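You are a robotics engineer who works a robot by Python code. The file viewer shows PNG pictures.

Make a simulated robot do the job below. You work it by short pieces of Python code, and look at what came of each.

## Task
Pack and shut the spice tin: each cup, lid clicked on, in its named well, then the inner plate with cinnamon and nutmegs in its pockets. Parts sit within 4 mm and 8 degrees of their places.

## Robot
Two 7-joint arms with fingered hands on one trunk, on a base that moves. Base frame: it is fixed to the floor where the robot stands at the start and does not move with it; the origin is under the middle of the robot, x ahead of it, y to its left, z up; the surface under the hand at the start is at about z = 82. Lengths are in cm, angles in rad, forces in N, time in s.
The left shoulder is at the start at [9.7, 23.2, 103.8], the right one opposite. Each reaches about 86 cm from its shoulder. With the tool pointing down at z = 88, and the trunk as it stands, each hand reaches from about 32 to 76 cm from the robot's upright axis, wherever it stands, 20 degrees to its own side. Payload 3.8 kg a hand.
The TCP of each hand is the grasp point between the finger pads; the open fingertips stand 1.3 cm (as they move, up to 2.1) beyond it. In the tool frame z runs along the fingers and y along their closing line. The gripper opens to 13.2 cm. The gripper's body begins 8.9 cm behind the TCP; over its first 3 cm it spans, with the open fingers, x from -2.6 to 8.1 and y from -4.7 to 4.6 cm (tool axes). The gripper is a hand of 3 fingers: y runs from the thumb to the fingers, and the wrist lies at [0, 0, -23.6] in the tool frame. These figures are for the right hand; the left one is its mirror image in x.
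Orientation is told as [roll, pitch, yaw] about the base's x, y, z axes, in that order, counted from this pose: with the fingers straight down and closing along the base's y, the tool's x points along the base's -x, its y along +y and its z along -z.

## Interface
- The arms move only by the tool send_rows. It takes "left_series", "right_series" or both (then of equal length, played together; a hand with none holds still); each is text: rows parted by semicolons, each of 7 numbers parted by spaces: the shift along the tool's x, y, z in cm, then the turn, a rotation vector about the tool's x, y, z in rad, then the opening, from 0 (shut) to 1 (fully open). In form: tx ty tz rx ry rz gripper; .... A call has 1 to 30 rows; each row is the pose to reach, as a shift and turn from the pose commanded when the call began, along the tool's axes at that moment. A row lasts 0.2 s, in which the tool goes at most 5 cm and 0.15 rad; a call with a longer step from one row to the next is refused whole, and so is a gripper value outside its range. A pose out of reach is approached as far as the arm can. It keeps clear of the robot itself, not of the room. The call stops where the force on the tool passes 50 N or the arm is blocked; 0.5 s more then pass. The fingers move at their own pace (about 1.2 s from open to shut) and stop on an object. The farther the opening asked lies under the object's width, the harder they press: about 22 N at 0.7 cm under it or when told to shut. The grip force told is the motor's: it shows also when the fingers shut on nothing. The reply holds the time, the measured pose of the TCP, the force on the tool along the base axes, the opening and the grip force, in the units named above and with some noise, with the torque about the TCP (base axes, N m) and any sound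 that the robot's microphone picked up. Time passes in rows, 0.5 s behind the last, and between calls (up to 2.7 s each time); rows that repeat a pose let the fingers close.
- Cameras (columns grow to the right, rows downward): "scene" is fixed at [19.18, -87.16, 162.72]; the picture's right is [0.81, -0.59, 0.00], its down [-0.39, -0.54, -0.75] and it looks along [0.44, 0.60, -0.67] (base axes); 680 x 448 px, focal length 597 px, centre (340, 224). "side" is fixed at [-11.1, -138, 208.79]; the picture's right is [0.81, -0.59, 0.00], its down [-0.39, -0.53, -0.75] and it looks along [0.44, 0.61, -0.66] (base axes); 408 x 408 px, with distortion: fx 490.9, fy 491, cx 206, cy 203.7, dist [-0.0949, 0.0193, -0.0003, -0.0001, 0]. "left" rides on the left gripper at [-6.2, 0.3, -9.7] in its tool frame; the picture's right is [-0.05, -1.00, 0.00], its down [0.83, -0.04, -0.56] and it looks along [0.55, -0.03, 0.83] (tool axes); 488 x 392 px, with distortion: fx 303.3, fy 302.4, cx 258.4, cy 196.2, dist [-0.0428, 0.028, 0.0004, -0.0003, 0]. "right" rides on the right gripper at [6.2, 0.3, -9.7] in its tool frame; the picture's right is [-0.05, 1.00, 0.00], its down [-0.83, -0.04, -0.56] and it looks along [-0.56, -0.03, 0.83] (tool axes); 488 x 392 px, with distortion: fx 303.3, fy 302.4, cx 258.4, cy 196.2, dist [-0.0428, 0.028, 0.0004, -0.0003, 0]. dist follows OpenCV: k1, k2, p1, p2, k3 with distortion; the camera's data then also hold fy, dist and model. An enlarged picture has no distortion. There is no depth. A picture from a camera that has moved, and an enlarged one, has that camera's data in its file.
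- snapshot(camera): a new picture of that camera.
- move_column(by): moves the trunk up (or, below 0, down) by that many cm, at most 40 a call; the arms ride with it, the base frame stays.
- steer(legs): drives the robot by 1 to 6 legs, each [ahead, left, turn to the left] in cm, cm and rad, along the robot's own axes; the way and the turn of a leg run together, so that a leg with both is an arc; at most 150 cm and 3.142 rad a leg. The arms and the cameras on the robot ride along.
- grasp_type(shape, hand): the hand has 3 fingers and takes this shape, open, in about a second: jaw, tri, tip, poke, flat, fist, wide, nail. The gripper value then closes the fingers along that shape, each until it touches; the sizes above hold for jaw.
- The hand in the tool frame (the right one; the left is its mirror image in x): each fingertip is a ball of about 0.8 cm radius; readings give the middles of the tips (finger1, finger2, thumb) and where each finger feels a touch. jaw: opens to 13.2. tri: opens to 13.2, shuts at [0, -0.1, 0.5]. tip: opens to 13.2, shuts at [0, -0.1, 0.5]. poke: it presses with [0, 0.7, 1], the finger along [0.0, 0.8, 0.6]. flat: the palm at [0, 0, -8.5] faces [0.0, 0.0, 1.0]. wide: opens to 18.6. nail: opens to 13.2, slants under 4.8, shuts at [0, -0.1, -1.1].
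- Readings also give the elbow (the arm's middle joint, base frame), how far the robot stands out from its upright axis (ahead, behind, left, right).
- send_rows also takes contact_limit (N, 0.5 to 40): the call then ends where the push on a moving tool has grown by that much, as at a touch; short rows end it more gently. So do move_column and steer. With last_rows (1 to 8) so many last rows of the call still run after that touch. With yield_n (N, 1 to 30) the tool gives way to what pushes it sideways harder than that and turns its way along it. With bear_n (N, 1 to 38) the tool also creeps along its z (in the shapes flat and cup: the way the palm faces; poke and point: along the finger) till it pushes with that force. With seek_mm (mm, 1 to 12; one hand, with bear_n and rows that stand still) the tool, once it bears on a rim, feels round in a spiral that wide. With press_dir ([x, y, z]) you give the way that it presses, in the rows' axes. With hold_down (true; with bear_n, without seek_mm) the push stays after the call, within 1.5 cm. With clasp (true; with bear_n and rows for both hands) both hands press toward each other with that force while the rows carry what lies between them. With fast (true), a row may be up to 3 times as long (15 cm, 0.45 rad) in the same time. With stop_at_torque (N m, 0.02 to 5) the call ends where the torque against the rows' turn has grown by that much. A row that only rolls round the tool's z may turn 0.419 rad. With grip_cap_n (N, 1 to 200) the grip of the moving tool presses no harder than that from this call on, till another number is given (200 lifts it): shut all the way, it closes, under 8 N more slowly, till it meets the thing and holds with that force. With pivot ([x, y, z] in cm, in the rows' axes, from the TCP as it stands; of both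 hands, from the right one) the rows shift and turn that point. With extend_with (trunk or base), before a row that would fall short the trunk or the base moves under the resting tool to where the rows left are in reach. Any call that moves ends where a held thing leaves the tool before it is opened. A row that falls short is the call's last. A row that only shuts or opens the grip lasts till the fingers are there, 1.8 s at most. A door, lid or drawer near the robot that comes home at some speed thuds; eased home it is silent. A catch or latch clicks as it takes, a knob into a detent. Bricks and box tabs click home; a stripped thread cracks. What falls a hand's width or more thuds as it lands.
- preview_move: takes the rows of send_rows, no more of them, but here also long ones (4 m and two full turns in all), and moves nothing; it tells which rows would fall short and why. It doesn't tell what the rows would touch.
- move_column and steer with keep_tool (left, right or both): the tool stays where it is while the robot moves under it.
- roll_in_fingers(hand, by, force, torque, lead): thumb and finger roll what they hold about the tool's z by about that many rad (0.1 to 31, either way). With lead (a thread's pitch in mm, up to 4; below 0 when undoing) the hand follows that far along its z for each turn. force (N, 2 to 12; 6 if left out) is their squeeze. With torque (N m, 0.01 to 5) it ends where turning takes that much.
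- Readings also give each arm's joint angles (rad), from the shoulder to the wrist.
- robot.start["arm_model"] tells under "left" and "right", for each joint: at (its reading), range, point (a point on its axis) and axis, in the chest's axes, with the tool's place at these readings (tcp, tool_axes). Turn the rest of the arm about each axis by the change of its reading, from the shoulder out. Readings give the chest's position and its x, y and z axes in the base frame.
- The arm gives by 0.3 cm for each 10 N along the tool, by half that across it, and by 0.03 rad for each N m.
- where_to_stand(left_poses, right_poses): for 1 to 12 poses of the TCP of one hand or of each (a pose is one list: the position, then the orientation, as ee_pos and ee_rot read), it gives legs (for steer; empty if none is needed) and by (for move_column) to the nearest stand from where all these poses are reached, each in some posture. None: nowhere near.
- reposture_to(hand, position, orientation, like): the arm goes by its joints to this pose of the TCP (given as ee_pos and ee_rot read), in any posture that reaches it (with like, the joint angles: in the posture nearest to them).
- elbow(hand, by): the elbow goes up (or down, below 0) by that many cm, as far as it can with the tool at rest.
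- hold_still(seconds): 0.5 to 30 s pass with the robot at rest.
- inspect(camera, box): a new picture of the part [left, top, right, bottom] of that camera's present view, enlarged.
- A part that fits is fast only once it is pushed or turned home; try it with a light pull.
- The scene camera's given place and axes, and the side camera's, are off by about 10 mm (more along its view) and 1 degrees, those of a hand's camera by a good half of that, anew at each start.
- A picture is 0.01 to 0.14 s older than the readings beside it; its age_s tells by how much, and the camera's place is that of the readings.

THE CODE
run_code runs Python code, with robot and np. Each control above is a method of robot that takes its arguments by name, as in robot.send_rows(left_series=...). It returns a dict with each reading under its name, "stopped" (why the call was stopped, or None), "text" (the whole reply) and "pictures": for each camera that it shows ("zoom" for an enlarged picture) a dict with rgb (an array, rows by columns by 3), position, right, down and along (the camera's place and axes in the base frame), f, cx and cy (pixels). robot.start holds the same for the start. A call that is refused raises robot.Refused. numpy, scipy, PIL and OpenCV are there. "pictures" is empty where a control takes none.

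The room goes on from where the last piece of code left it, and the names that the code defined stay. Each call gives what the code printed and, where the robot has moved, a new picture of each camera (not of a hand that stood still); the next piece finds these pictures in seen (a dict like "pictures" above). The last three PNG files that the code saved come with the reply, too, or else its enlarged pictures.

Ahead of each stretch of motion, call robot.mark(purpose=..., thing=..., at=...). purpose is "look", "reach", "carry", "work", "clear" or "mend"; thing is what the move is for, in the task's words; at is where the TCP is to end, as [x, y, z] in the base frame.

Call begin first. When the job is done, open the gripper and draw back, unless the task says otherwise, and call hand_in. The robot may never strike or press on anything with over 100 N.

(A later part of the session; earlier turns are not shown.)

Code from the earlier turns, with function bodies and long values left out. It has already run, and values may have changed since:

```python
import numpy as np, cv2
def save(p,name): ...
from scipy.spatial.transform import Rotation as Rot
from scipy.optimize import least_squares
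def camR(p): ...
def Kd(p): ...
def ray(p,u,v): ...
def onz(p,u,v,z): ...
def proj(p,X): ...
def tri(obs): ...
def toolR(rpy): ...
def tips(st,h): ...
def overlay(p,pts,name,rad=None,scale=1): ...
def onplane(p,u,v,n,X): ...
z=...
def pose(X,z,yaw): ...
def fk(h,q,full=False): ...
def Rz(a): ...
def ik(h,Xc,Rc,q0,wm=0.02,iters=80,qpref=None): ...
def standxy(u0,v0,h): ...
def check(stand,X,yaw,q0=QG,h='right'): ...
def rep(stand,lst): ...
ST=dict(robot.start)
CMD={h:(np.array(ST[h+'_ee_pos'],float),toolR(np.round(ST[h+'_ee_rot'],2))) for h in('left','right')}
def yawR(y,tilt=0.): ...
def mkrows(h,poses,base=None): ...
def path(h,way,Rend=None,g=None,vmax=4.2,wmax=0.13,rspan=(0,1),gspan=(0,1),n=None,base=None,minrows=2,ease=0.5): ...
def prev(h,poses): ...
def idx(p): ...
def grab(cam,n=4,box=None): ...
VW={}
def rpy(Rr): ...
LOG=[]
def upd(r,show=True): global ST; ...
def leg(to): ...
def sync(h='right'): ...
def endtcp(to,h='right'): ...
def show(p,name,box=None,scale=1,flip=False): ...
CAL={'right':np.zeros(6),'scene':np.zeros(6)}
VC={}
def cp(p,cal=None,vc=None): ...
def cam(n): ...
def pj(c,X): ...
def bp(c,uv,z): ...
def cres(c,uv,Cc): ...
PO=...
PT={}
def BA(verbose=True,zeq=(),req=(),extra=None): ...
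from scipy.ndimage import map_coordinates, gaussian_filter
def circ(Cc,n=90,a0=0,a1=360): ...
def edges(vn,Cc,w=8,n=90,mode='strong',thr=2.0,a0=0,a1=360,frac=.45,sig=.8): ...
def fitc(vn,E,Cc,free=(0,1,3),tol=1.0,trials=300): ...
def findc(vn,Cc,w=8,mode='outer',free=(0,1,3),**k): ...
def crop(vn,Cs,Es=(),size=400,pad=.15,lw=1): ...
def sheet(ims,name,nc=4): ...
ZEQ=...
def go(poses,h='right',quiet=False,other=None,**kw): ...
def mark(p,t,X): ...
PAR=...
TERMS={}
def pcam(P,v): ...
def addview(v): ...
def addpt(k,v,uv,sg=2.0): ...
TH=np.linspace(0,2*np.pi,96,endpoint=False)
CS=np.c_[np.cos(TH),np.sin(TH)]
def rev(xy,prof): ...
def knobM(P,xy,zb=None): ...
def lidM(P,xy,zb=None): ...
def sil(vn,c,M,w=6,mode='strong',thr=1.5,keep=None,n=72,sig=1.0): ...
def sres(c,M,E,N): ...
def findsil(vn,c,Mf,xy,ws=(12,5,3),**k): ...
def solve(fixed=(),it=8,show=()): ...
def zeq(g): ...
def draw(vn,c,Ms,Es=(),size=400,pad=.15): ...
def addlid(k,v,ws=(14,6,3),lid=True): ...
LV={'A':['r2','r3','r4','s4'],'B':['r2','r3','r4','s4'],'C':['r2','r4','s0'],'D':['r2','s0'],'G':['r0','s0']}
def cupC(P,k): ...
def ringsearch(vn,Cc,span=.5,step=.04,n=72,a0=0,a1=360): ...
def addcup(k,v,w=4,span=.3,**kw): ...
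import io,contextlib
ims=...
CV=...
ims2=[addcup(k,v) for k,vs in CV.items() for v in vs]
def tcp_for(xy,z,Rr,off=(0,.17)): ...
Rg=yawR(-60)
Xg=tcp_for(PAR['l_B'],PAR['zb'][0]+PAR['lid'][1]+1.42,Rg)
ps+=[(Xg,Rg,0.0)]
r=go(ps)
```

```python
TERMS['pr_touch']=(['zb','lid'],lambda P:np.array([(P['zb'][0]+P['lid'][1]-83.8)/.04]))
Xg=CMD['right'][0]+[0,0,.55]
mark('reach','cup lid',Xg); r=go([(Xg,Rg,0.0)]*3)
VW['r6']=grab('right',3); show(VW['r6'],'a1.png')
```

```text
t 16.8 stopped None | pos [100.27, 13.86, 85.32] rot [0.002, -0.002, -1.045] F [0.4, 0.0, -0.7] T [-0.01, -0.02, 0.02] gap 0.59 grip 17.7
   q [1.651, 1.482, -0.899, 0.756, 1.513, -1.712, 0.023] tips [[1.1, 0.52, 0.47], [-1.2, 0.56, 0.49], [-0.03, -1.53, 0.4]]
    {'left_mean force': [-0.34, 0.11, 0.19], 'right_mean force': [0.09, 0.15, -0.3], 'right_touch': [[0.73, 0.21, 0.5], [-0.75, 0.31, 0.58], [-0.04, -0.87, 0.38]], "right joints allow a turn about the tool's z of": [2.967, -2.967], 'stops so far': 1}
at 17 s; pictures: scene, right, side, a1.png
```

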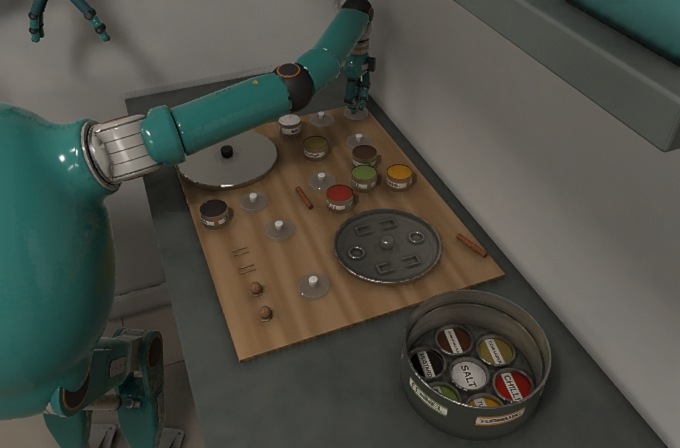

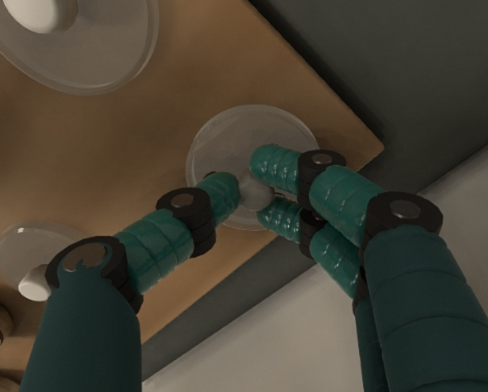

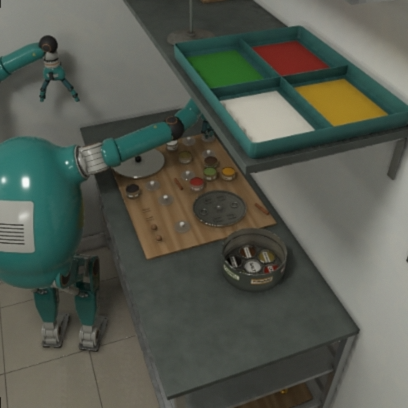

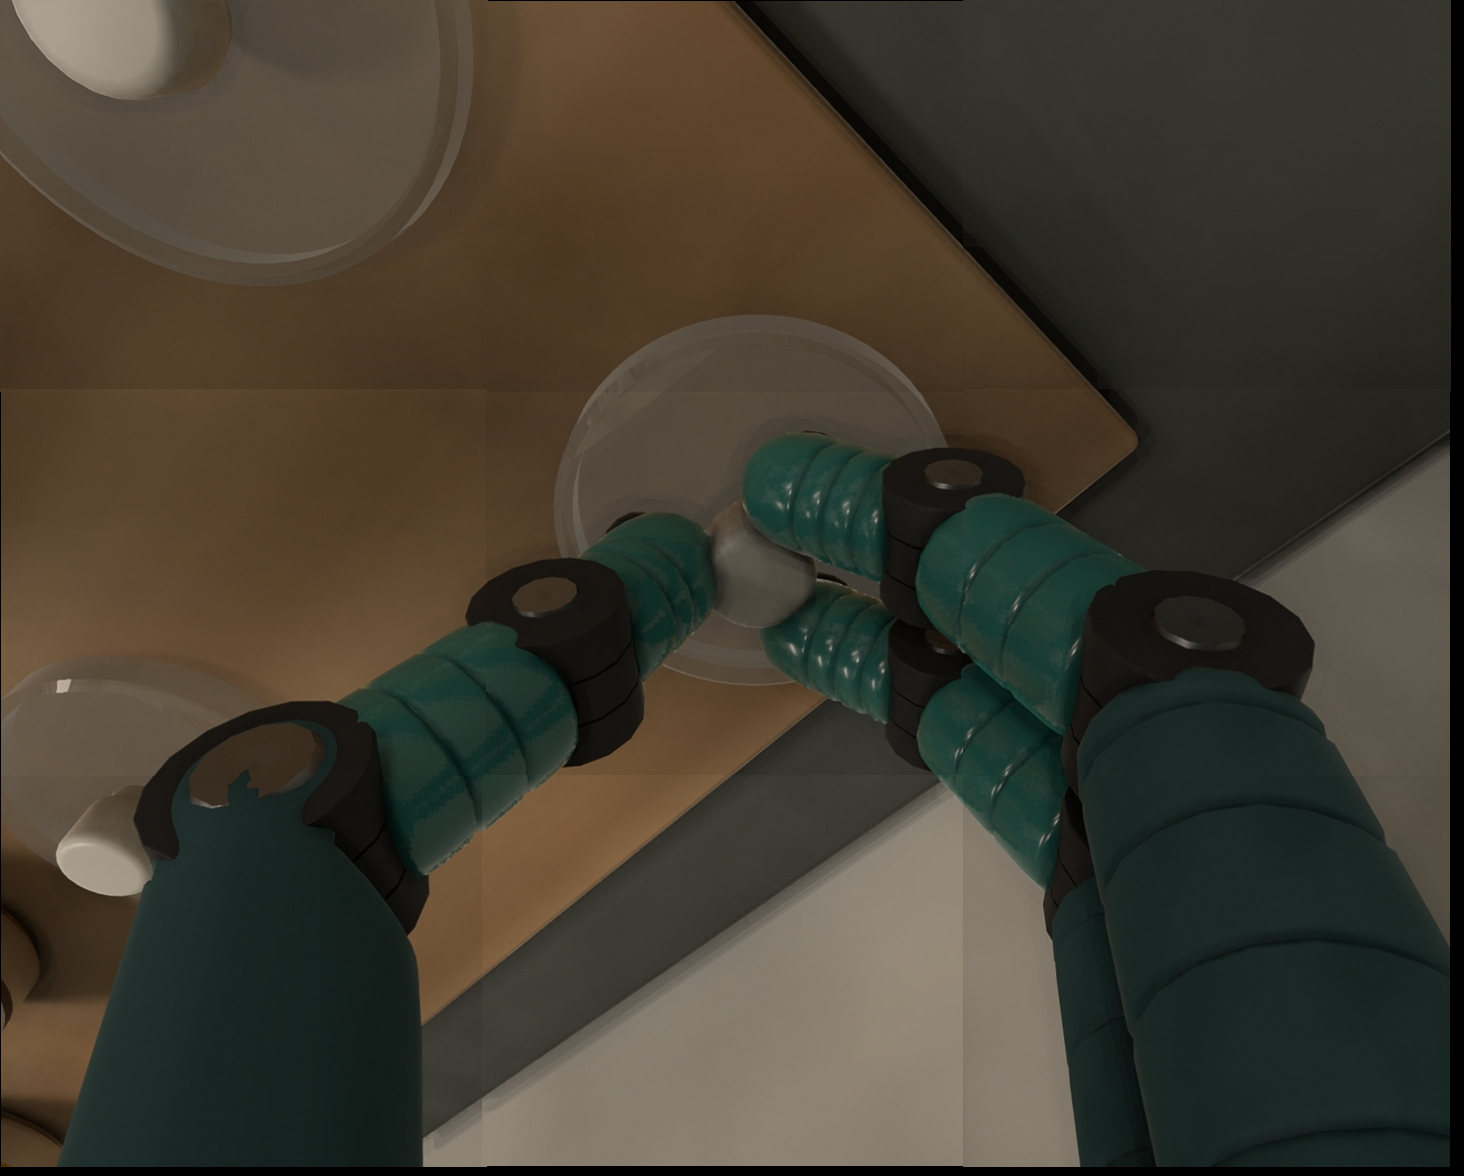

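```python
def tpose(st=None): st=st or ST; return np.array(st['right_ee_pos'],float),toolR(st['right_ee_rot'])
def touchc(t=None):
    t=np.array(ST['right_touch'] if t is None else t,float)
    s=least_squares(lambda c:np.linalg.norm(t[:,:2]-c,axis=1)-.79,[0,-.05]); return s.x
X6,R6=tpose(); kc=touchc(); print('knob in tool',kc); Bxy=(X6+R6@np.r_[kc,.5])[:2]; print(Bxy)
PAR['l_B6']=Bxy.copy(); TERMS['pr_B6']=(['l_B6'],lambda P,B=Bxy.copy():(P['l_B6']-B)/.03)
solve(it=3)
ims=[addlid('A','r5'),addlid('A','r6'),addlid('B','r5'),addlid('B6','r6'),addlid('C','r6',lid=False)]
del TERMS['knob_B6_r6']
solve(show=('lid','knob','zb','cup','l_','c_','v_r'),it=5); sheet(ims,'a1.png',5)
c=cam('r6'); o=R6.T@(c[0]-X6); print('cam in tool',o)
def intool(c,uv,x,X6=X6,R6=R6):
    o=R6.T@(c[0]-X6); d=R6.T@(c[1].T@np.array([(uv[0]-c[3])/c[2],(uv[1]-c[4])/c[2],1])); return o+d*(x-o[0])/d[0]
for nm,uv,x in [('f1 distal pin',(953,473),2.1),('f1 distal edge',(1025,478),1.95),('f1 prox pin',(1200,621),2.25),('f1 prox edge',(1313,648),2.1),('th distal',(545,596),1.05),('th distal edge',(467,612),.9),('th prox',(250,760),1.2),('th prox edge',(135,820),1.05),('f1 link',(1450,950),1.2)]: print(nm,intool(c,uv,x))
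```

```text
knob in tool [-0.03 -0.06]
[100.23  13.8 ]
cost 134.3 bad {}
cal_right [-0.08 -0.05 -0.25] [-0.19 -0.48 -0.12] sd [0.05 0.05 0.04] [0.04 0.05 0.04]
cal_scene [ 0.58  0.64 -1.07] [ 0.07 -0.31 -0.77] sd [0.14 0.13 0.15] [0.05 0.06 0.05]
A r5 [91.8  16.58] 13 [91.8  16.58] 28
A r6 [91.8  16.62] 15 [91.79 16.63] 29
B r5 [100.42  13.67] 27 [100.43  13.69] 51
B6 r6 [100.36  13.58] 32 [100.39  13.63] 41
C r6 [93.03  3.27] 31 [93.03  3.24] 20
cost 181.9 bad {'pv_r3': 2.4, 'pv_r4': 2.5}
cal_right [-0.11 -0.19 -0.36] [-0.15 -0.49 -0.05] sd [0.03 0.03 0.04] [0.03 0.04 0.04]
cal_scene [ 0.51  0.63 -1.26] [ 0.1  -0.29 -0.73] sd [0.13 0.12 0.14] [0.05 0.06 0.05]
zb [83.084] [0.04]
lid [3.019, 0.655] [0.   0.01]
knob [0.797, 2.194, 0.203] [0.   0.02 0.03]
cup [2.685, 3.581] [0.   0.02]
v_r0 [-0.001, -0.003, 0.0, -0.0, 0.0, -0.0] [0.01 0.01 0.01 0.   0.   0.  ]
v_r1 [0.005, 0.008, 0.002, 0.001, -0.0, -0.0] [0.01 0.02 0.01 0.   0.   0.  ]
v_r2 [0.058, 0.035, -0.083, -0.005, -0.001, -0.001] [0.04 0.04 0.02 0.   0.   0.  ]
v_r3 [0.023, -0.001, 0.014, 0.0, -0.001, -0.003] [0.02 0.01 0.02 0.   0.   0.  ]
v_r4 [-0.077, 0.025, 0.047, 0.0, 0.0, 0.0] [0.01 0.01 0.01 0.   0.   0.  ]
l_A [91.643, 16.735] [0.03 0.03]
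l_B [100.296, 13.84] [0.02 0.02]
l_C [92.888, 3.297] [0.02 0.02]
l_D [77.047, -3.77] [0.02 0.03]
l_G [58.094, -27.65] [0.03 0.03]
c_salt [82.669, 17.087] [0.03 0.03]
c_coriander [81.932, 5.461] [0.03 0.03]
c_chilli [75.518, -12.418] [0.04 0.04]
c_fennel [83.661, -10.063] [0.04 0.04]
c_turmeric [89.873, -14.496] [0.04 0.04]
c_garam [88.411, -4.319] [0.03 0.03]
l_B6 [100.267, 13.757] [0.02 0.02]
v_r5 [-0.004, -0.044, -0.021, -0.0, 0.0, 0.0] [0.01 0.01 0.01 0.   0.   0.  ]
v_r6 [-0.005, -0.004, -0.018, -0.0, 0.0, 0.0] [0.01 0.01 0.01 0.   0.   0.  ]
cam in tool [  6.58   0.34 -10.05]
f1 distal pin [ 2.1   2.24 -1.24]
f1 distal edge [ 1.95  3.07 -1.16]
f1 prox pin [ 2.25  3.64 -4.33]
f1 prox edge [ 2.1   4.47 -4.55]
th distal [ 1.05 -2.38 -1.75]
th distal edge [ 0.9  -3.3  -1.78]
th prox [ 1.2  -4.44 -4.37]
th prox edge [ 1.05 -5.23 -4.88]
f1 link [ 1.2   4.55 -6.6 ]
at 17 s; pictures: a1.png
```

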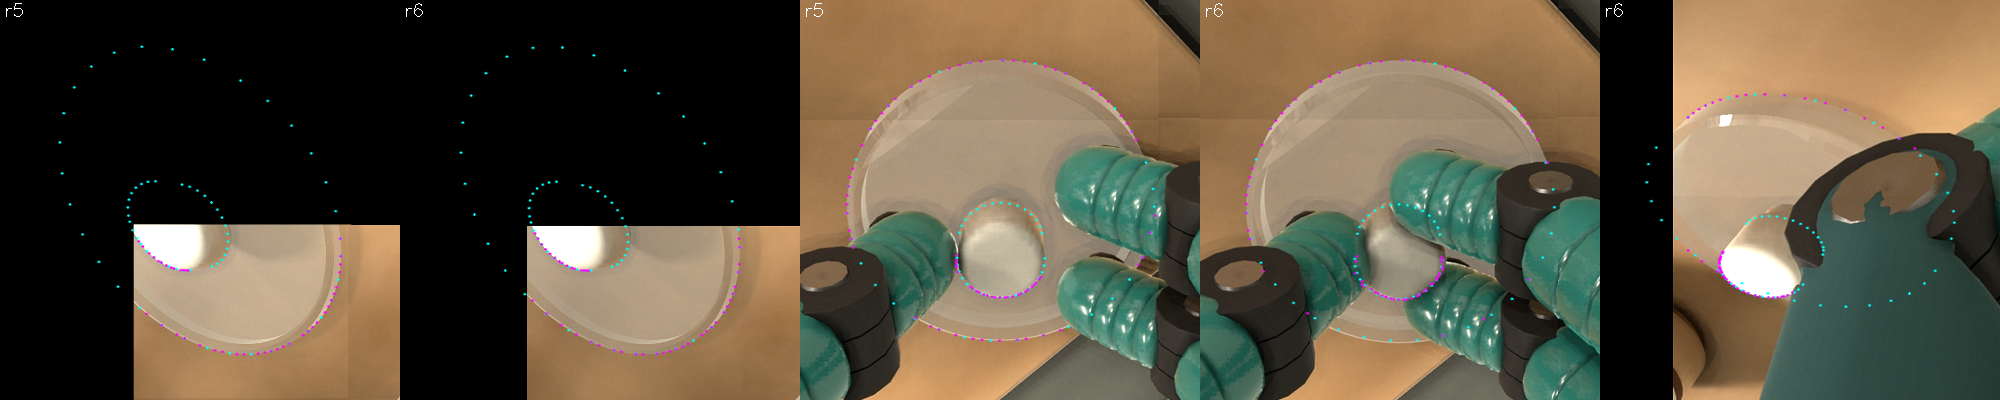

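```python
for v in [k[3:] for k in TERMS if k.startswith('pv_r') and k!='pv_r2']:
    TERMS['pv_'+v]=(['v_'+v],lambda P,v=v:P['v_'+v]/np.r_[[.04]*3,[.001]*3])
def addview(v):
    if 'v_'+v not in PAR:
        PAR['v_'+v]=np.zeros(6); sg=np.r_[[.04]*3,[.001]*3] if VW[v]['cam']=='right' else np.r_[[.002]*3,[.00005]*3]
        TERMS['pv_'+v]=(['v_'+v],lambda P:P['v_'+v]/sg)
    return ['cal_'+VW[v]['cam'],'v_'+v]
solve(show=('zb','cup','c_'),it=4)
sync(); X0=CMD['right'][0]; Rc=yawR(-80); Xg=tcp_for(PAR['c_garam'],90.4,Rc,kc)
mid=(X0+Xg)/2
ps=path('right',[X0+[-.1,-.1,2.5],X0*[1,1,0]+[-1.5,-2.2,90.6],np.r_[mid[:2],92],np.r_[Xg[:2]+[.8,1.2],91.4],Xg],Rc,vmax=3.2,rspan=(.1,.95),ease=.8); prev('right',ps)
mark('carry','cup lid',Xg); r=go(ps); print(Xg)
VW['r7']=grab('right',4); VW['s7']=grab('scene',6,[310,110,420,184]); show(VW['r7'],'a1.png',scale=.75); show(VW['s7'],'a2.png',scale=1.5)
```

```text
cost 161.6 bad {}
cal_right [-0.09 -0.18 -0.38] [-0.16 -0.45 -0.07] sd [0.04 0.04 0.05] [0.05 0.05 0.05]
cal_scene [ 0.51  0.61 -1.27] [ 0.09 -0.28 -0.75] sd [0.15 0.13 0.16] [0.06 0.06 0.06]
zb [83.117] [0.04]
cup [2.685, 3.575] [0.   0.02]
c_salt [82.669, 17.123] [0.03 0.03]
c_coriander [81.927, 5.495] [0.03 0.03]
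c_chilli [75.508, -12.393] [0.04 0.04]
c_fennel [83.65, -10.04] [0.04 0.05]
c_turmeric [89.86, -14.474] [0.05 0.05]
c_garam [88.4, -4.291] [0.03 0.03]
12 rows: every row is in reach
t 19.6 stopped None | pos [88.34, -4.31, 90.51] rot [-0.007, 0.004, -1.4] F [0.0, 0.1, -0.2] T [0.01, 0.01, 0.01] gap 0.53 grip 21.6
   q [1.405, 2.288, -1.203, 1.503, 2.11, -1.417, 0.323] tips [[1.22, 0.42, 0.52], [-1.2, 0.56, 0.49], [-0.04, -1.45, 0.39]]
    {'right_touch': [[0.7, 0.2, 0.5], [-0.78, 0.27, 0.52], [0.01, -0.8, 0.4]], "right joints allow a turn about the tool's z of": [2.967, -3.316], 'stops so far': 1}
[88.46 -4.25 90.4 ]
at 20 s; pictures: scene, right, side, a1.png, a2.png
```

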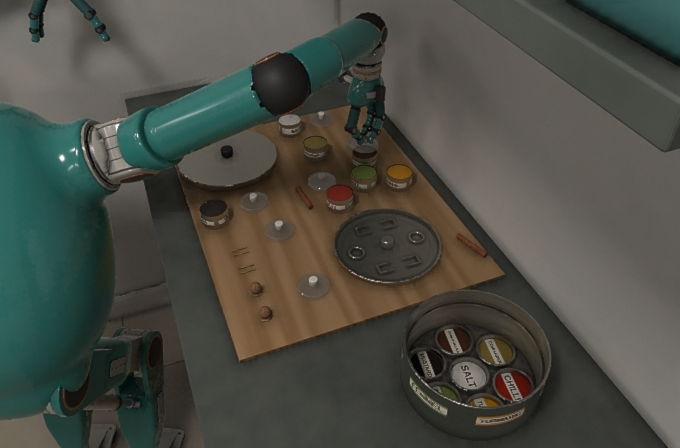

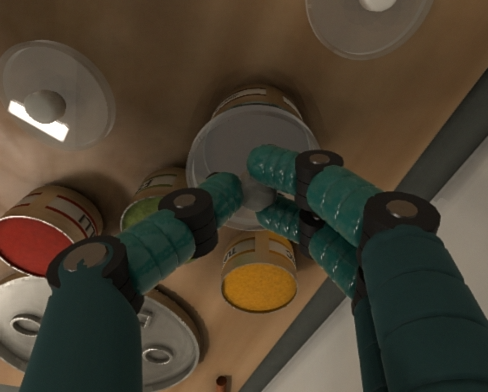

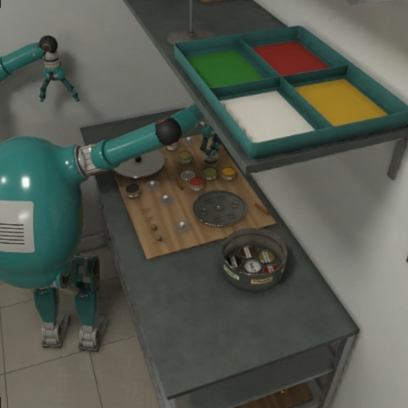

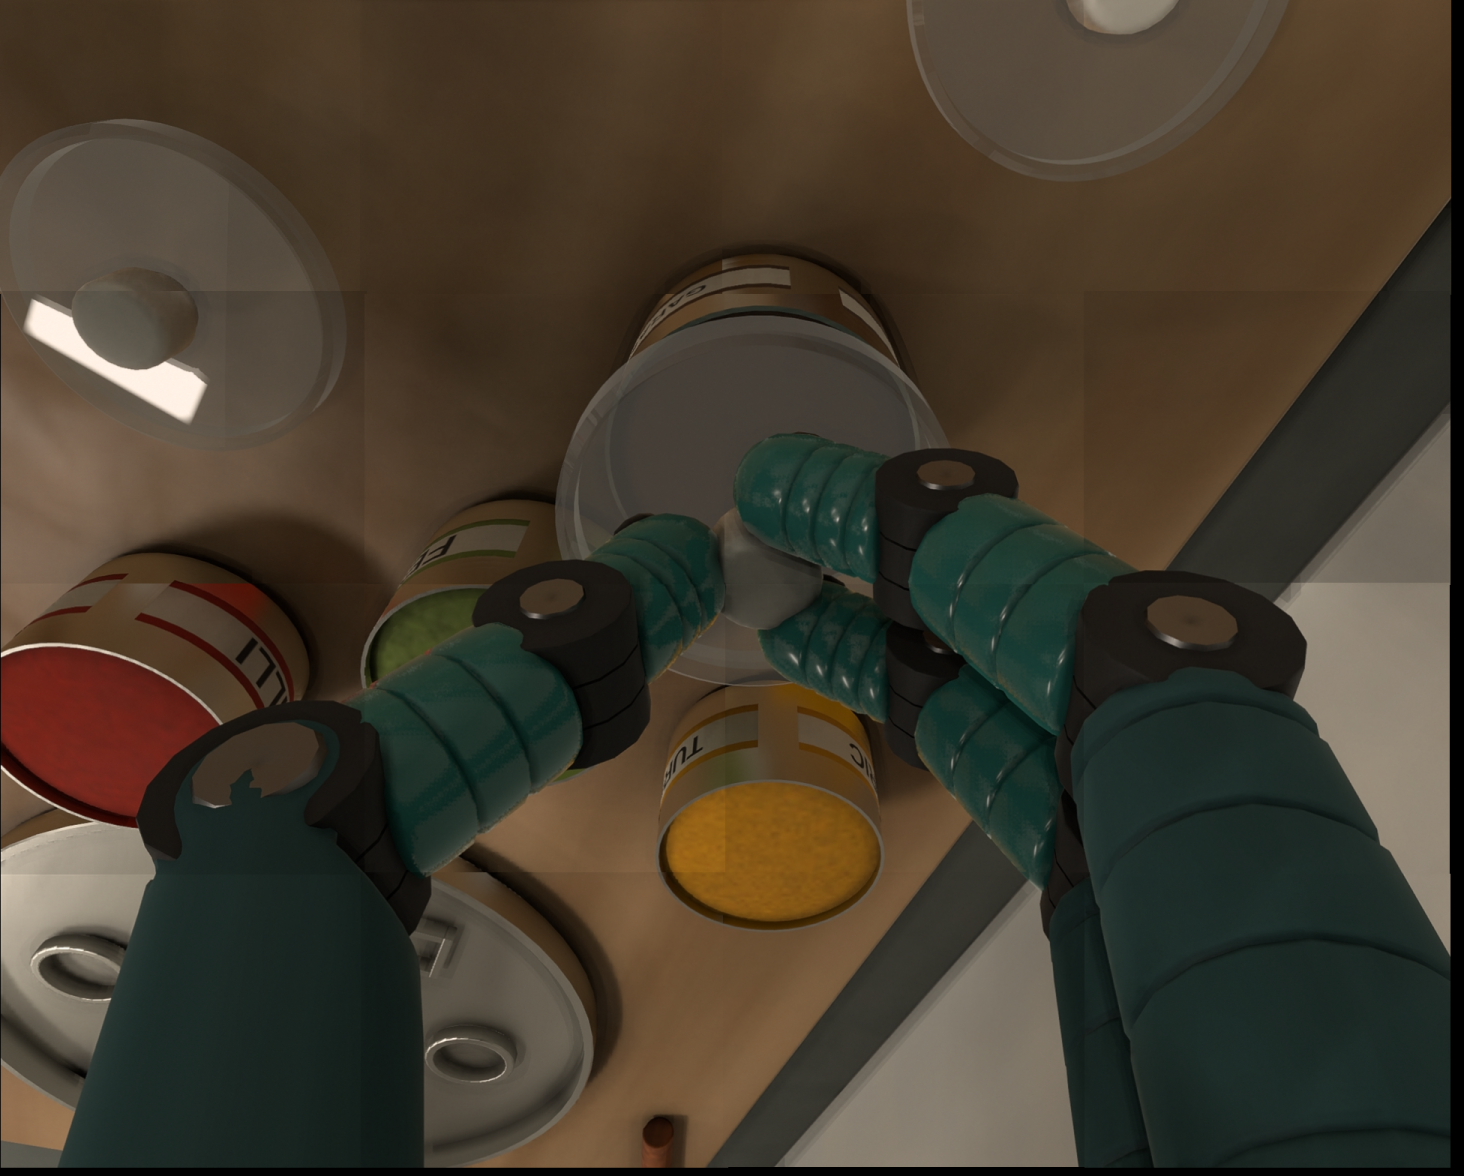

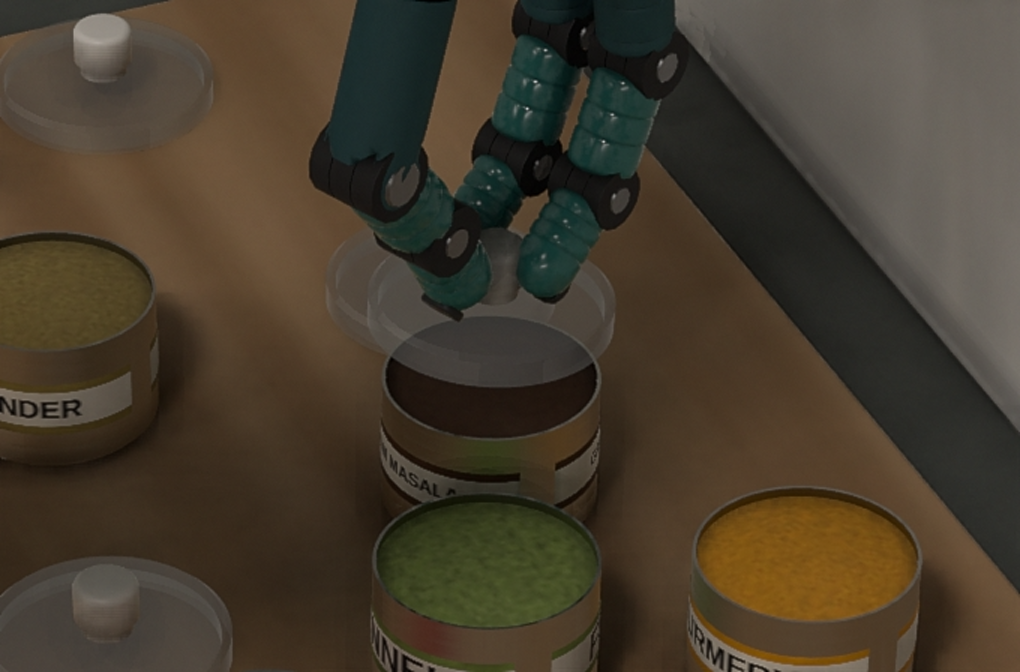

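```python
for v,i in [('r1',0),('r2',1),('r3',2),('r4',3),('r5',4),('r6',5),('r7',6)]:
    X,Rt=tpose(LOG[i]); p=VW[v]; print(v,Rt.T@(p['position']-X),np.round((camR(p)@Rt).ravel(),3).tolist())
ims=[addcup('turmeric','r7'),addcup('chilli','r7'),addcup('garam','r7',span=.15,thr=1.0),addlid('D','r7'),addlid('C','r7'),addcup('garam','s7')]
for nm,uv in {'ringF':(470/.75,1058/.75)}.items(): addpt(nm,'r7',np.array(uv),3)
solve(show=('zb','cup','c_','v_r7','l_'),it=4)
def tiltM(M,c0_,tl): return (M-c0_)@Rot.from_rotvec([tl[0],tl[1],0]).as_matrix().T+c0_
def heldlid(vn,dz=2.22,st=None,ws=(10,5,3)):
    X,Rt=tpose(st); c=cam(vn); zb=X[2]-dz; kx=(X+Rt@np.r_[touchc(),.5])
    Mf=lambda x:tiltM(lidM(PAR,x[:2],zb+x[4]),np.r_[x[:2],kx[2]],x[2:4]); x=np.r_[kx[:2],0,0,0]
    def keep(Xm,p):
        t=Rt.T@(Xm-X); return t[0]>1.1 and t[1]<2.2 or (t[1]<0 and t[0]>0.2) or (t[0]<-2.7 and t[1]<0.1)
    for w in ws:
        E,N=sil(vn,c,Mf(x),w,mode='strong',thr=1.0,keep=keep,n=120)
        x=least_squares(lambda x:np.r_[sres(c,Mf(x),E,N)/1.0,(x[:2]-kx[:2])/.04,x[2:4]/.05,x[4]/.08],x,loss='cauchy',f_scale=max(1,w/4)).x
    bot=Mf(x)[:96].mean(0); print('touch centre',kx[:2],'fit',x[:2],'tilt deg',np.degrees(x[2:4]),'dz',x[4].round(2),'skirt centre',bot)
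    return bot,x,draw(vn,c,[Mf(x)],[E])
bot,x,im=heldlid('r7'); ims.append(im); sheet(ims,'a1.png',4)
```

```text
r1 [ 6.48  0.47 -9.67] [-0.052, 0.999, 0.0, -0.83, -0.042, -0.557, -0.556, -0.029, 0.831]
r2 [ 6.14  0.27 -9.78] [-0.053, 0.999, 0.0, -0.83, -0.044, -0.556, -0.555, -0.03, 0.831]
r3 [ 6.19  0.28 -9.7 ] [-0.05, 0.999, -0.0, -0.832, -0.041, -0.554, -0.553, -0.027, 0.833]
r4 [ 6.37  0.53 -9.76] [-0.055, 0.998, -0.0, -0.831, -0.046, -0.555, -0.554, -0.03, 0.832]
r5 [ 6.32  0.45 -9.77] [-0.052, 0.999, 0.001, -0.831, -0.042, -0.555, -0.554, -0.03, 0.832]
r6 [ 6.21  0.44 -9.84] [-0.053, 0.999, -0.0, -0.831, -0.044, -0.555, -0.554, -0.029, 0.832]
r7 [ 6.38  0.35 -9.85] [-0.054, 0.999, -0.003, -0.829, -0.046, -0.557, -0.556, -0.028, 0.831]
turmeric r7 [ 89.68 -14.5   86.69   2.69] 70
chilli r7 [ 75.25 -12.44  86.69   2.69] 41
garam r7 [88.34 -4.19 86.69  2.69] 32
D r7 [76.96 -3.72] 13 [76.96 -3.72] 61
C r7 [92.81  3.36] 12 [92.8   3.35] 31
garam s7 [88.4  -4.31 86.69  2.69] 79
cost 241.8 bad {'cup_garam_r7': 1.9}
cal_right [-0.07 -0.17 -0.37] [-0.19 -0.45 -0.08] sd [0.03 0.04 0.04] [0.04 0.04 0.05]
cal_scene [ 0.29  0.73 -1.1 ] [ 0.03 -0.37 -0.73] sd [0.13 0.11 0.14] [0.05 0.05 0.05]
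zb [83.128] [0.04]
cup [2.678, 3.581] [0.   0.01]
l_A [91.636, 16.767] [0.03 0.03]
l_B [100.285, 13.872] [0.03 0.03]
l_C [92.878, 3.336] [0.03 0.03]
l_D [77.051, -3.726] [0.03 0.03]
l_G [58.045, -27.598] [0.04 0.04]
c_salt [82.671, 17.125] [0.03 0.03]
c_coriander [81.936, 5.508] [0.03 0.03]
c_chilli [75.395, -12.416] [0.03 0.03]
c_fennel [83.574, -10.048] [0.04 0.04]
c_turmeric [89.752, -14.487] [0.03 0.03]
c_garam [88.415, -4.224] [0.03 0.03]
l_B6 [100.258, 13.787] [0.03 0.03]
v_r7 [0.036, 0.017, 0.015, -0.0, -0.001, -0.001] [0.03 0.02 0.02 0.   0.   0.  ]
touch centre [88.33 -4.36] fit [88.38 -4.25] tilt deg [-0.4   2.44] dz 0.14 skirt centre [88.31 -4.26 88.44]
at 20 s; pictures: a1.png
```

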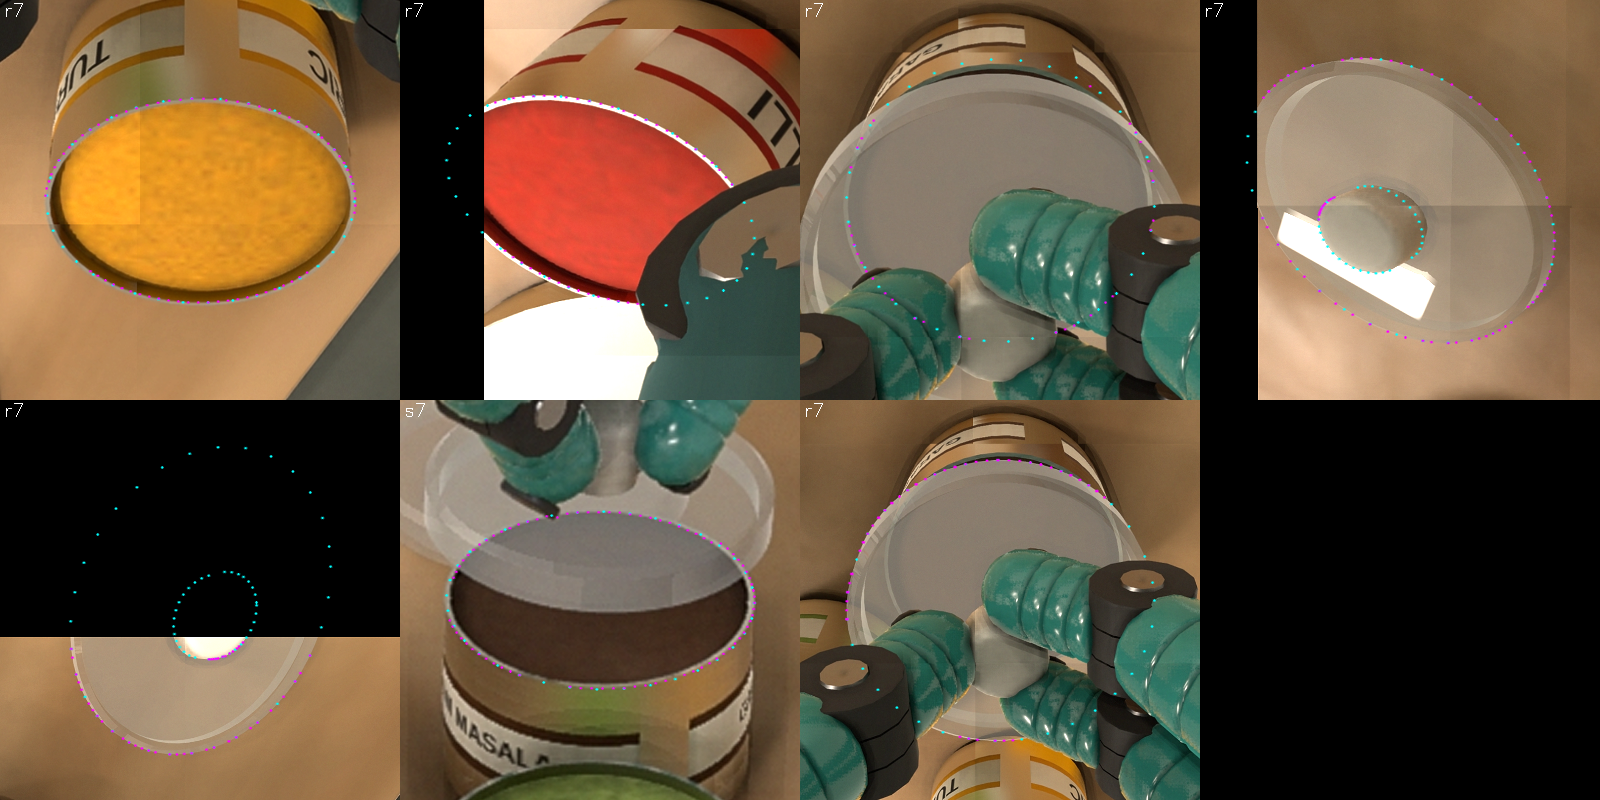

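```python
print('r7',VW['r7']['position'],'with call',r['pictures']['right']['position'],'seen',seen['right']['position'] if 'right' in seen else None)
r2=robot.hold_still(seconds=0.5); upd(r2)
z=robot.snapshot(camera='right')['pictures']['right']; X,Rt=tpose(); print(z['position'],Rt.T@(z['position']-X))
```

```text
Traceback (most recent call last):
  File "code33", line 2, in <module>
    print('r7',VW['r7']['position'],'with call',r['pictures']['right']['position'],'seen',seen['right']['position'] if 'right' in seen else None)
                                                ~~~~~~~~~~~~~^^^^^^^^^
KeyError: 'right'
at 20 s; pictures: none, as the robot has not moved
```

```python
print('r7',VW['r7']['position'],list(seen), seen['right']['position'] if 'right' in seen else None)
r2=robot.hold_still(seconds=0.5); upd(r2)
z=robot.snapshot(camera='right')['pictures']['right']; X,Rt=tpose(); print(z['position'],Rt.T@(z['position']-X))
```

```text
r7 [ 87.68   2.01 100.38] ['scene', 'right', 'left', 'side'] [ 87.68   2.01 100.38]
t 20.1 stopped None | pos [88.36, -4.29, 90.52] rot [-0.007, 0.004, -1.4] F [0.2, 0.1, 0.9] T [0.0, 0.02, -0.01] gap 0.53 grip 22.4
   q [1.405, 2.286, -1.201, 1.501, 2.11, -1.419, 0.323] tips [[1.22, 0.42, 0.52], [-1.2, 0.56, 0.49], [-0.04, -1.45, 0.39]]
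    {'left_mean force': [0.47, 0.18, -0.25], 'right_mean force': [0.39, 0.36, 0.22], 'right_touch': [[0.72, 0.25, 0.39], [-0.76, 0.33, 0.49], [0.07, -0.82, 0.39]], 'stops so far': 1}
[ 87.7    2.04 100.39] [ 6.39  0.36 -9.85]
at 20 s; pictures: scene, side
```

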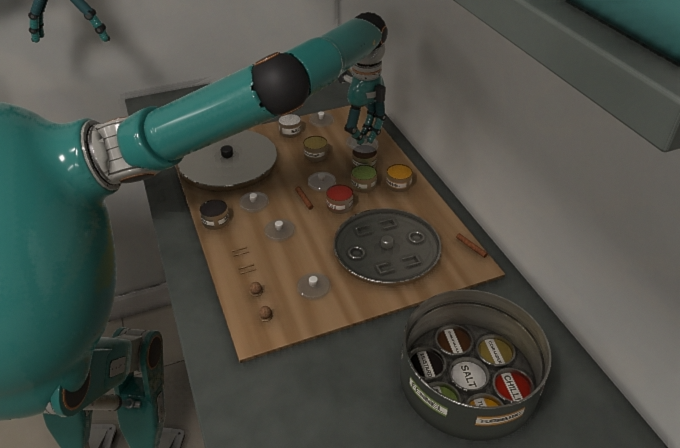

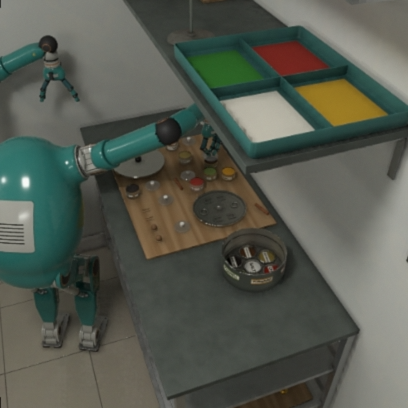

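```python
NOM=np.array([6.2,.3,-9.7]); RCT=np.array([[-0.0529,0.9986,0.0],[-0.8302,-0.0437,-0.5557],[-0.555,-0.0294,0.8313]])
def tcam(p):
    u_,s_,vt=np.linalg.svd(camR(p).T@RCT); Rt=u_@vt; return np.array(p['position'])-Rt@NOM,Rt
def now(): return tcam(robot.snapshot(camera='right')['pictures']['right'])
def sync(h='right'):
    CMD[h]=now() if h=='right' else (np.array(ST[h+'_ee_pos'],float),toolR(ST[h+'_ee_rot']))
X6,R6=tcam(VW['r6']); X5,_=tcam(VW['r5']); Bxy=(X6+R6@np.r_[kc,.5])[:2]; print(X5,X6,Bxy)
TERMS['pr_B6']=(['l_B6'],lambda P,B=Bxy.copy():(P['l_B6']-B)/.04); TERMS['pr_touch']=(['zb','lid'],lambda P,z=X5[2]-1.52:np.array([(P['zb'][0]+P['lid'][1]-z)/.05]))
solve(show=('zb','cup','c_','v_r'),it=4)
def heldlid(vn,dz=2.25,ws=(10,5,3)):
    X,Rt=tcam(VW[vn]); c=cp(VW[vn]); zb=X[2]-dz; kx=(X+Rt@np.r_[touchc(),.5])
    Mf=lambda x:tiltM(lidM(PAR,x[:2],zb+x[4]),np.r_[x[:2],kx[2]],x[2:4]); x=np.r_[kx[:2],0,0,0]
    def keep(Xm,p):
        t=Rt.T@(Xm-X); return t[0]>1.1 and t[1]<2.2 or (t[1]<0 and t[0]>0.2) or (t[0]<-2.7 and t[1]<0.1)
    for w in ws:
        E,N=sil(vn,c,Mf(x),w,mode='strong',thr=1.0,keep=keep,n=120)
        x=least_squares(lambda x:np.r_[sres(c,Mf(x),E,N)/1.0,(x[:2]-kx[:2])/.04,x[2:4]/.03,x[4]/.08],x,loss='cauchy',f_scale=max(1,w/4)).x
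    bot=Mf(x)[:96].mean(0); print('touch centre',kx[:2],'fit',x[:2],'tilt deg',np.degrees(x[2:4]),'dz',x[4].round(2),'skirt centre',bot,'in tool',Rt.T@(bot-X))
    return Rt.T@(bot-X),x,draw(vn,c,[Mf(x)],[E])
off,x,im=heldlid('r7')
sync(); X0,R_=CMD['right']; print(X0)
cupxy=PAR['c_garam']-(cam('r7')[0]-cp(VW['r7'])[0])[:2]; Xg=tcp_for(cupxy,X0[2]-.6,Rc,off); print(cupxy,Xg)
mark('work','garam masala cup lid',np.r_[Xg[:2],88.4])
r=go([(Xg,Rc,0)]*7,bear_n=15); print([l for l in r['text'].split('\n') if not l.startswith(('left','right','chest','trunk','robot','stands'))]); print(now()[0])
VW['s8']=grab('scene',6,[310,110,420,184]); VW['r8']=grab('right',3,[163,66,325,196]);show(VW['s8'],'a2.png',scale=1.5); show(VW['r8'],'a1.png',scale=2)
```

```text
[100.47  13.96  85.38] [100.39  13.95  85.46] [100.35  13.89]
cost 242.5 bad {}
cal_right [ 0.04 -0.14 -0.43] [-0.18 -0.42 -0.1 ] sd [0.04 0.04 0.05] [0.04 0.04 0.05]
cal_scene [ 0.23  0.63 -1.18] [ 0.04 -0.4  -0.74] sd [0.13 0.11 0.15] [0.05 0.05 0.05]
zb [83.171] [0.05]
cup [2.68, 3.588] [0.   0.01]
v_r0 [0.003, -0.004, -0.011, 0.0, -0.0, 0.0] [0.04 0.04 0.04 0.   0.   0.  ]
v_r1 [-0.002, 0.021, 0.015, 0.001, 0.0, -0.001] [0.04 0.04 0.04 0.   0.   0.  ]
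v_r2 [0.082, 0.059, -0.015, -0.004, -0.001, -0.0] [0.04 0.04 0.03 0.   0.   0.  ]
v_r3 [0.056, 0.023, 0.106, 0.001, -0.001, -0.002] [0.04 0.03 0.04 0.   0.   0.  ]
v_r4 [-0.088, 0.019, 0.027, -0.0, 0.0, 0.001] [0.03 0.02 0.02 0.   0.   0.  ]
c_salt [82.75, 17.191] [0.04 0.03]
c_coriander [82.012, 5.564] [0.03 0.03]
c_chilli [75.448, -12.375] [0.03 0.04]
c_fennel [83.64, -10.008] [0.04 0.04]
c_turmeric [89.828, -14.45] [0.03 0.03]
c_garam [88.495, -4.175] [0.03 0.03]
v_r5 [-0.018, -0.062, -0.045, -0.0, 0.0, 0.0] [0.02 0.02 0.02 0.   0.   0.  ]
v_r6 [-0.02, -0.019, -0.043, -0.0, 0.0, 0.001] [0.02 0.02 0.02 0.   0.   0.  ]
v_r7 [0.03, -0.008, -0.002, -0.0, -0.0, -0.001] [0.03 0.03 0.02 0.   0.   0.  ]
touch centre [88.37 -4.17] fit [88.44 -4.22] tilt deg [-0.41  2.53] dz 0.07 skirt centre [88.36 -4.23 88.49] in tool [-0.1  -0.03  2.18]
[88.41 -4.1  90.68]
[88.47 -4.19] [88.48 -4.08 90.08]
t 21.7 stopped None | pos [88.32, -4.27, 88.3] rot [0.007, -0.003, -1.394] F [-0.6, -0.7, 14.1] T [0.02, -0.03, -0.02] gap 0.61 grip 21.8
   q [1.395, 2.279, -1.253, 1.539, 2.103, -1.333, 0.326] tips [[1.18, 0.4, 0.38], [-1.2, 0.56, 0.49], [-0.04, -1.45, 0.39]]
    {'left_mean force': [0.27, -0.34, 0.19], 'right_mean force': [-0.33, -0.12, 8.13], 'right_touch': [[0.76, 0.18, 0.52], [-0.78, 0.39, 0.61], [0.0, -0.89, 0.48]], "right joints allow a turn about the tool's z of": [2.793, -3.316], 'heard': 'snap', 'stops so far': 1}
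['time: 21.7', 'heard: snap', 'stops so far: 1']
[88.51 -4.17 88.34]
at 22 s; pictures: scene, right, side, a2.png, a1.png
```

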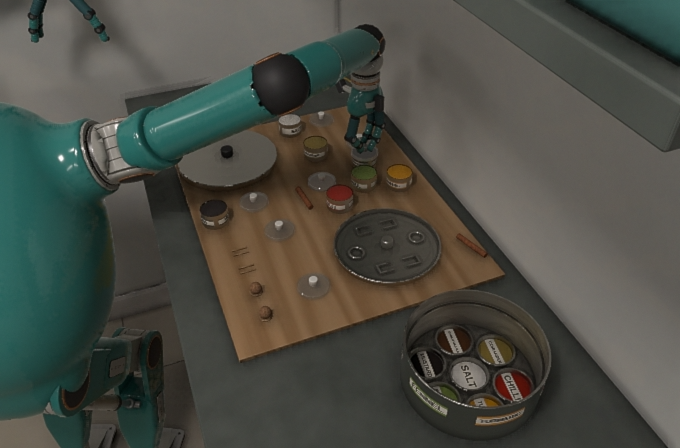

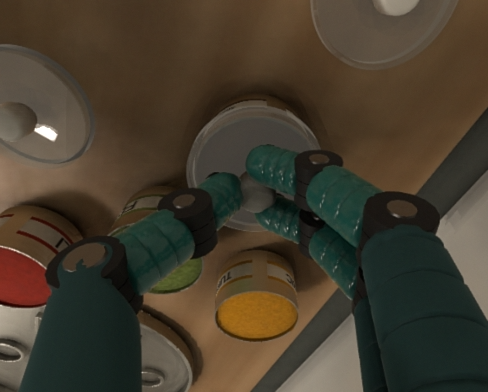

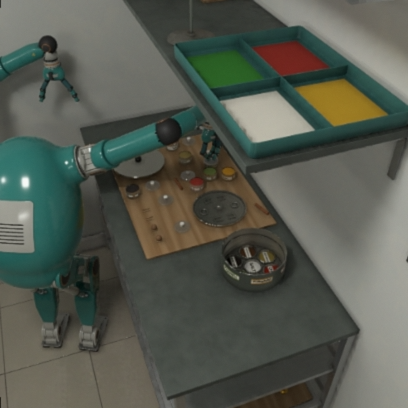

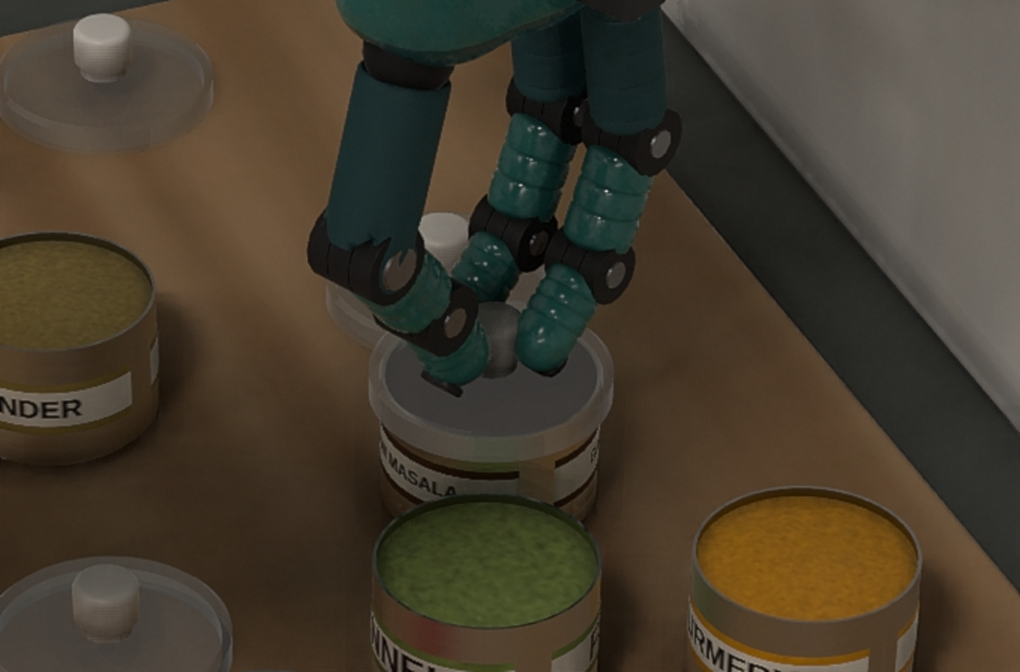

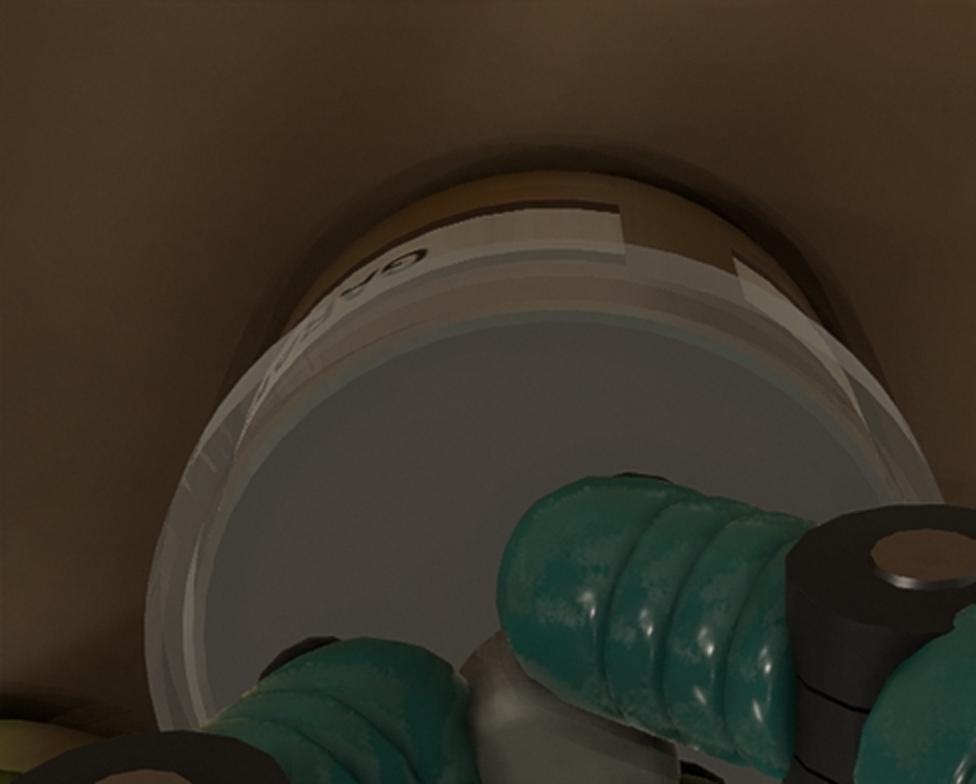

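```python
print({k:PAR['p_'+k] for k in('wchilli','wcor','FenFt','ringN','ringF','nut1','nut2')})
c=cam('s0'); zw=PAR['p_wchilli'][2]
W0={k:bp(c,[uv],zw)[0] for k,uv in {'salt':(1197,1136),'chilli':(1373,1180),'coriander':(1302,1040),'garam':(1137,1001)}.items()}; print(W0)
# tin rim: rough fit from hand-picked points
pp={'s0':[(934,1020),(1030,836),(1180,798),(1400,864),(1524,1075),(1460,1225),(1270,1273),(1060,1207)],'r0':[(381,1045),(470,921),(600,899),(800,957),(898,1080),(830,1208),(680,1249),(480,1197)],'r1':[(799,1140),(900,968),(1100,861),(1250,841),(1396,945),(1300,1099),(1100,1210),(950,1236)]}
s=least_squares(lambda x:np.concatenate([cres(cam(v),np.array(u,float),x) for v,u in pp.items()]),[67,-57,91,10.7]); print(s.x,s.fun.round(1))
PAR['o_tinrim']=s.x.copy()
def addcirc(k,v,w=5,mode='outer',sg=.8,span=0,pad=.05,**kw):
    d=addview(v); Cc=PAR['o_'+k].copy()
    if span: Cc=ringsearch(v,Cc,span)
    C2,E=findc(v,Cc,w=w,mode=mode,frac=.25,**kw)
    TERMS[f'circ_{k}_{v}']=(d+['o_'+k],lambda P:cres(pcam(P,v),E,P['o_'+k])/sg); print(k,v,C2,len(E)); return crop(v,[C2],[E],size=640,pad=pad)
ims=[addcirc('tinrim',v,n=150) for v in pp]
solve(show=('o_','zb'),it=4); sheet(ims,'a1.png',3)
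VW['sT']=grab('scene',6,[410,310,520,384+40]); show(VW['sT'],'a2.png',scale=1.6); print(VW['sT']['cx'],VW['sT']['cy'],VW['sT']['f'])
```

```text
{'wchilli': array([ 70.85, -62.73,  83.17]), 'wcor': array([ 73.71, -56.58,  83.17]), 'FenFt': array([ 56.51, -54.51,  88.76]), 'ringN': array([ 69.2 , -25.78,  83.82]), 'ringF': array([ 81.09, -29.51,  83.82]), 'nut1': array([ 47.7 , -28.09,  84.23]), 'nut2': array([ 49.28, -22.3 ,  84.23])}
{'salt': array([ 66.96, -57.23,  83.17]), 'chilli': array([ 70.89, -62.71,  83.17]), 'coriander': array([ 73.67, -56.61,  83.17]), 'garam': array([ 69.75, -51.18,  83.17])}
[ 66.98 -57.22  90.83  10.73] [ 2.1  1.3  0.5  2.2 -2.6  6.3 -3.2 -0.  -2.6  2.6  0.5  1.4  3.8 -4.  -1.4  2.3 -2.1 -2.7 -1.  -2.6 -0.1 -2.4 -0.7  1.2]
tinrim s0 [ 66.97 -57.13  90.83  10.74] 148
tinrim r0 [ 66.96 -57.19  90.83  10.72] 146
tinrim r1 [ 67.04 -57.3   90.83  10.77] 136
cost 251.2 bad {}
cal_right [ 0.05 -0.13 -0.43] [-0.21 -0.4  -0.1 ] sd [0.04 0.04 0.05] [0.04 0.04 0.04]
cal_scene [ 0.29  0.7  -1.09] [ 0.01 -0.38 -0.78] sd [0.11 0.09 0.14] [0.04 0.05 0.05]
zb [83.171] [0.05]
o_tinrim [66.894, -57.16, 90.902, 10.707] [0.06 0.05 0.06 0.02]
-420.1 -516.3 3579.9
at 22 s; pictures: a1.png, a2.png
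```

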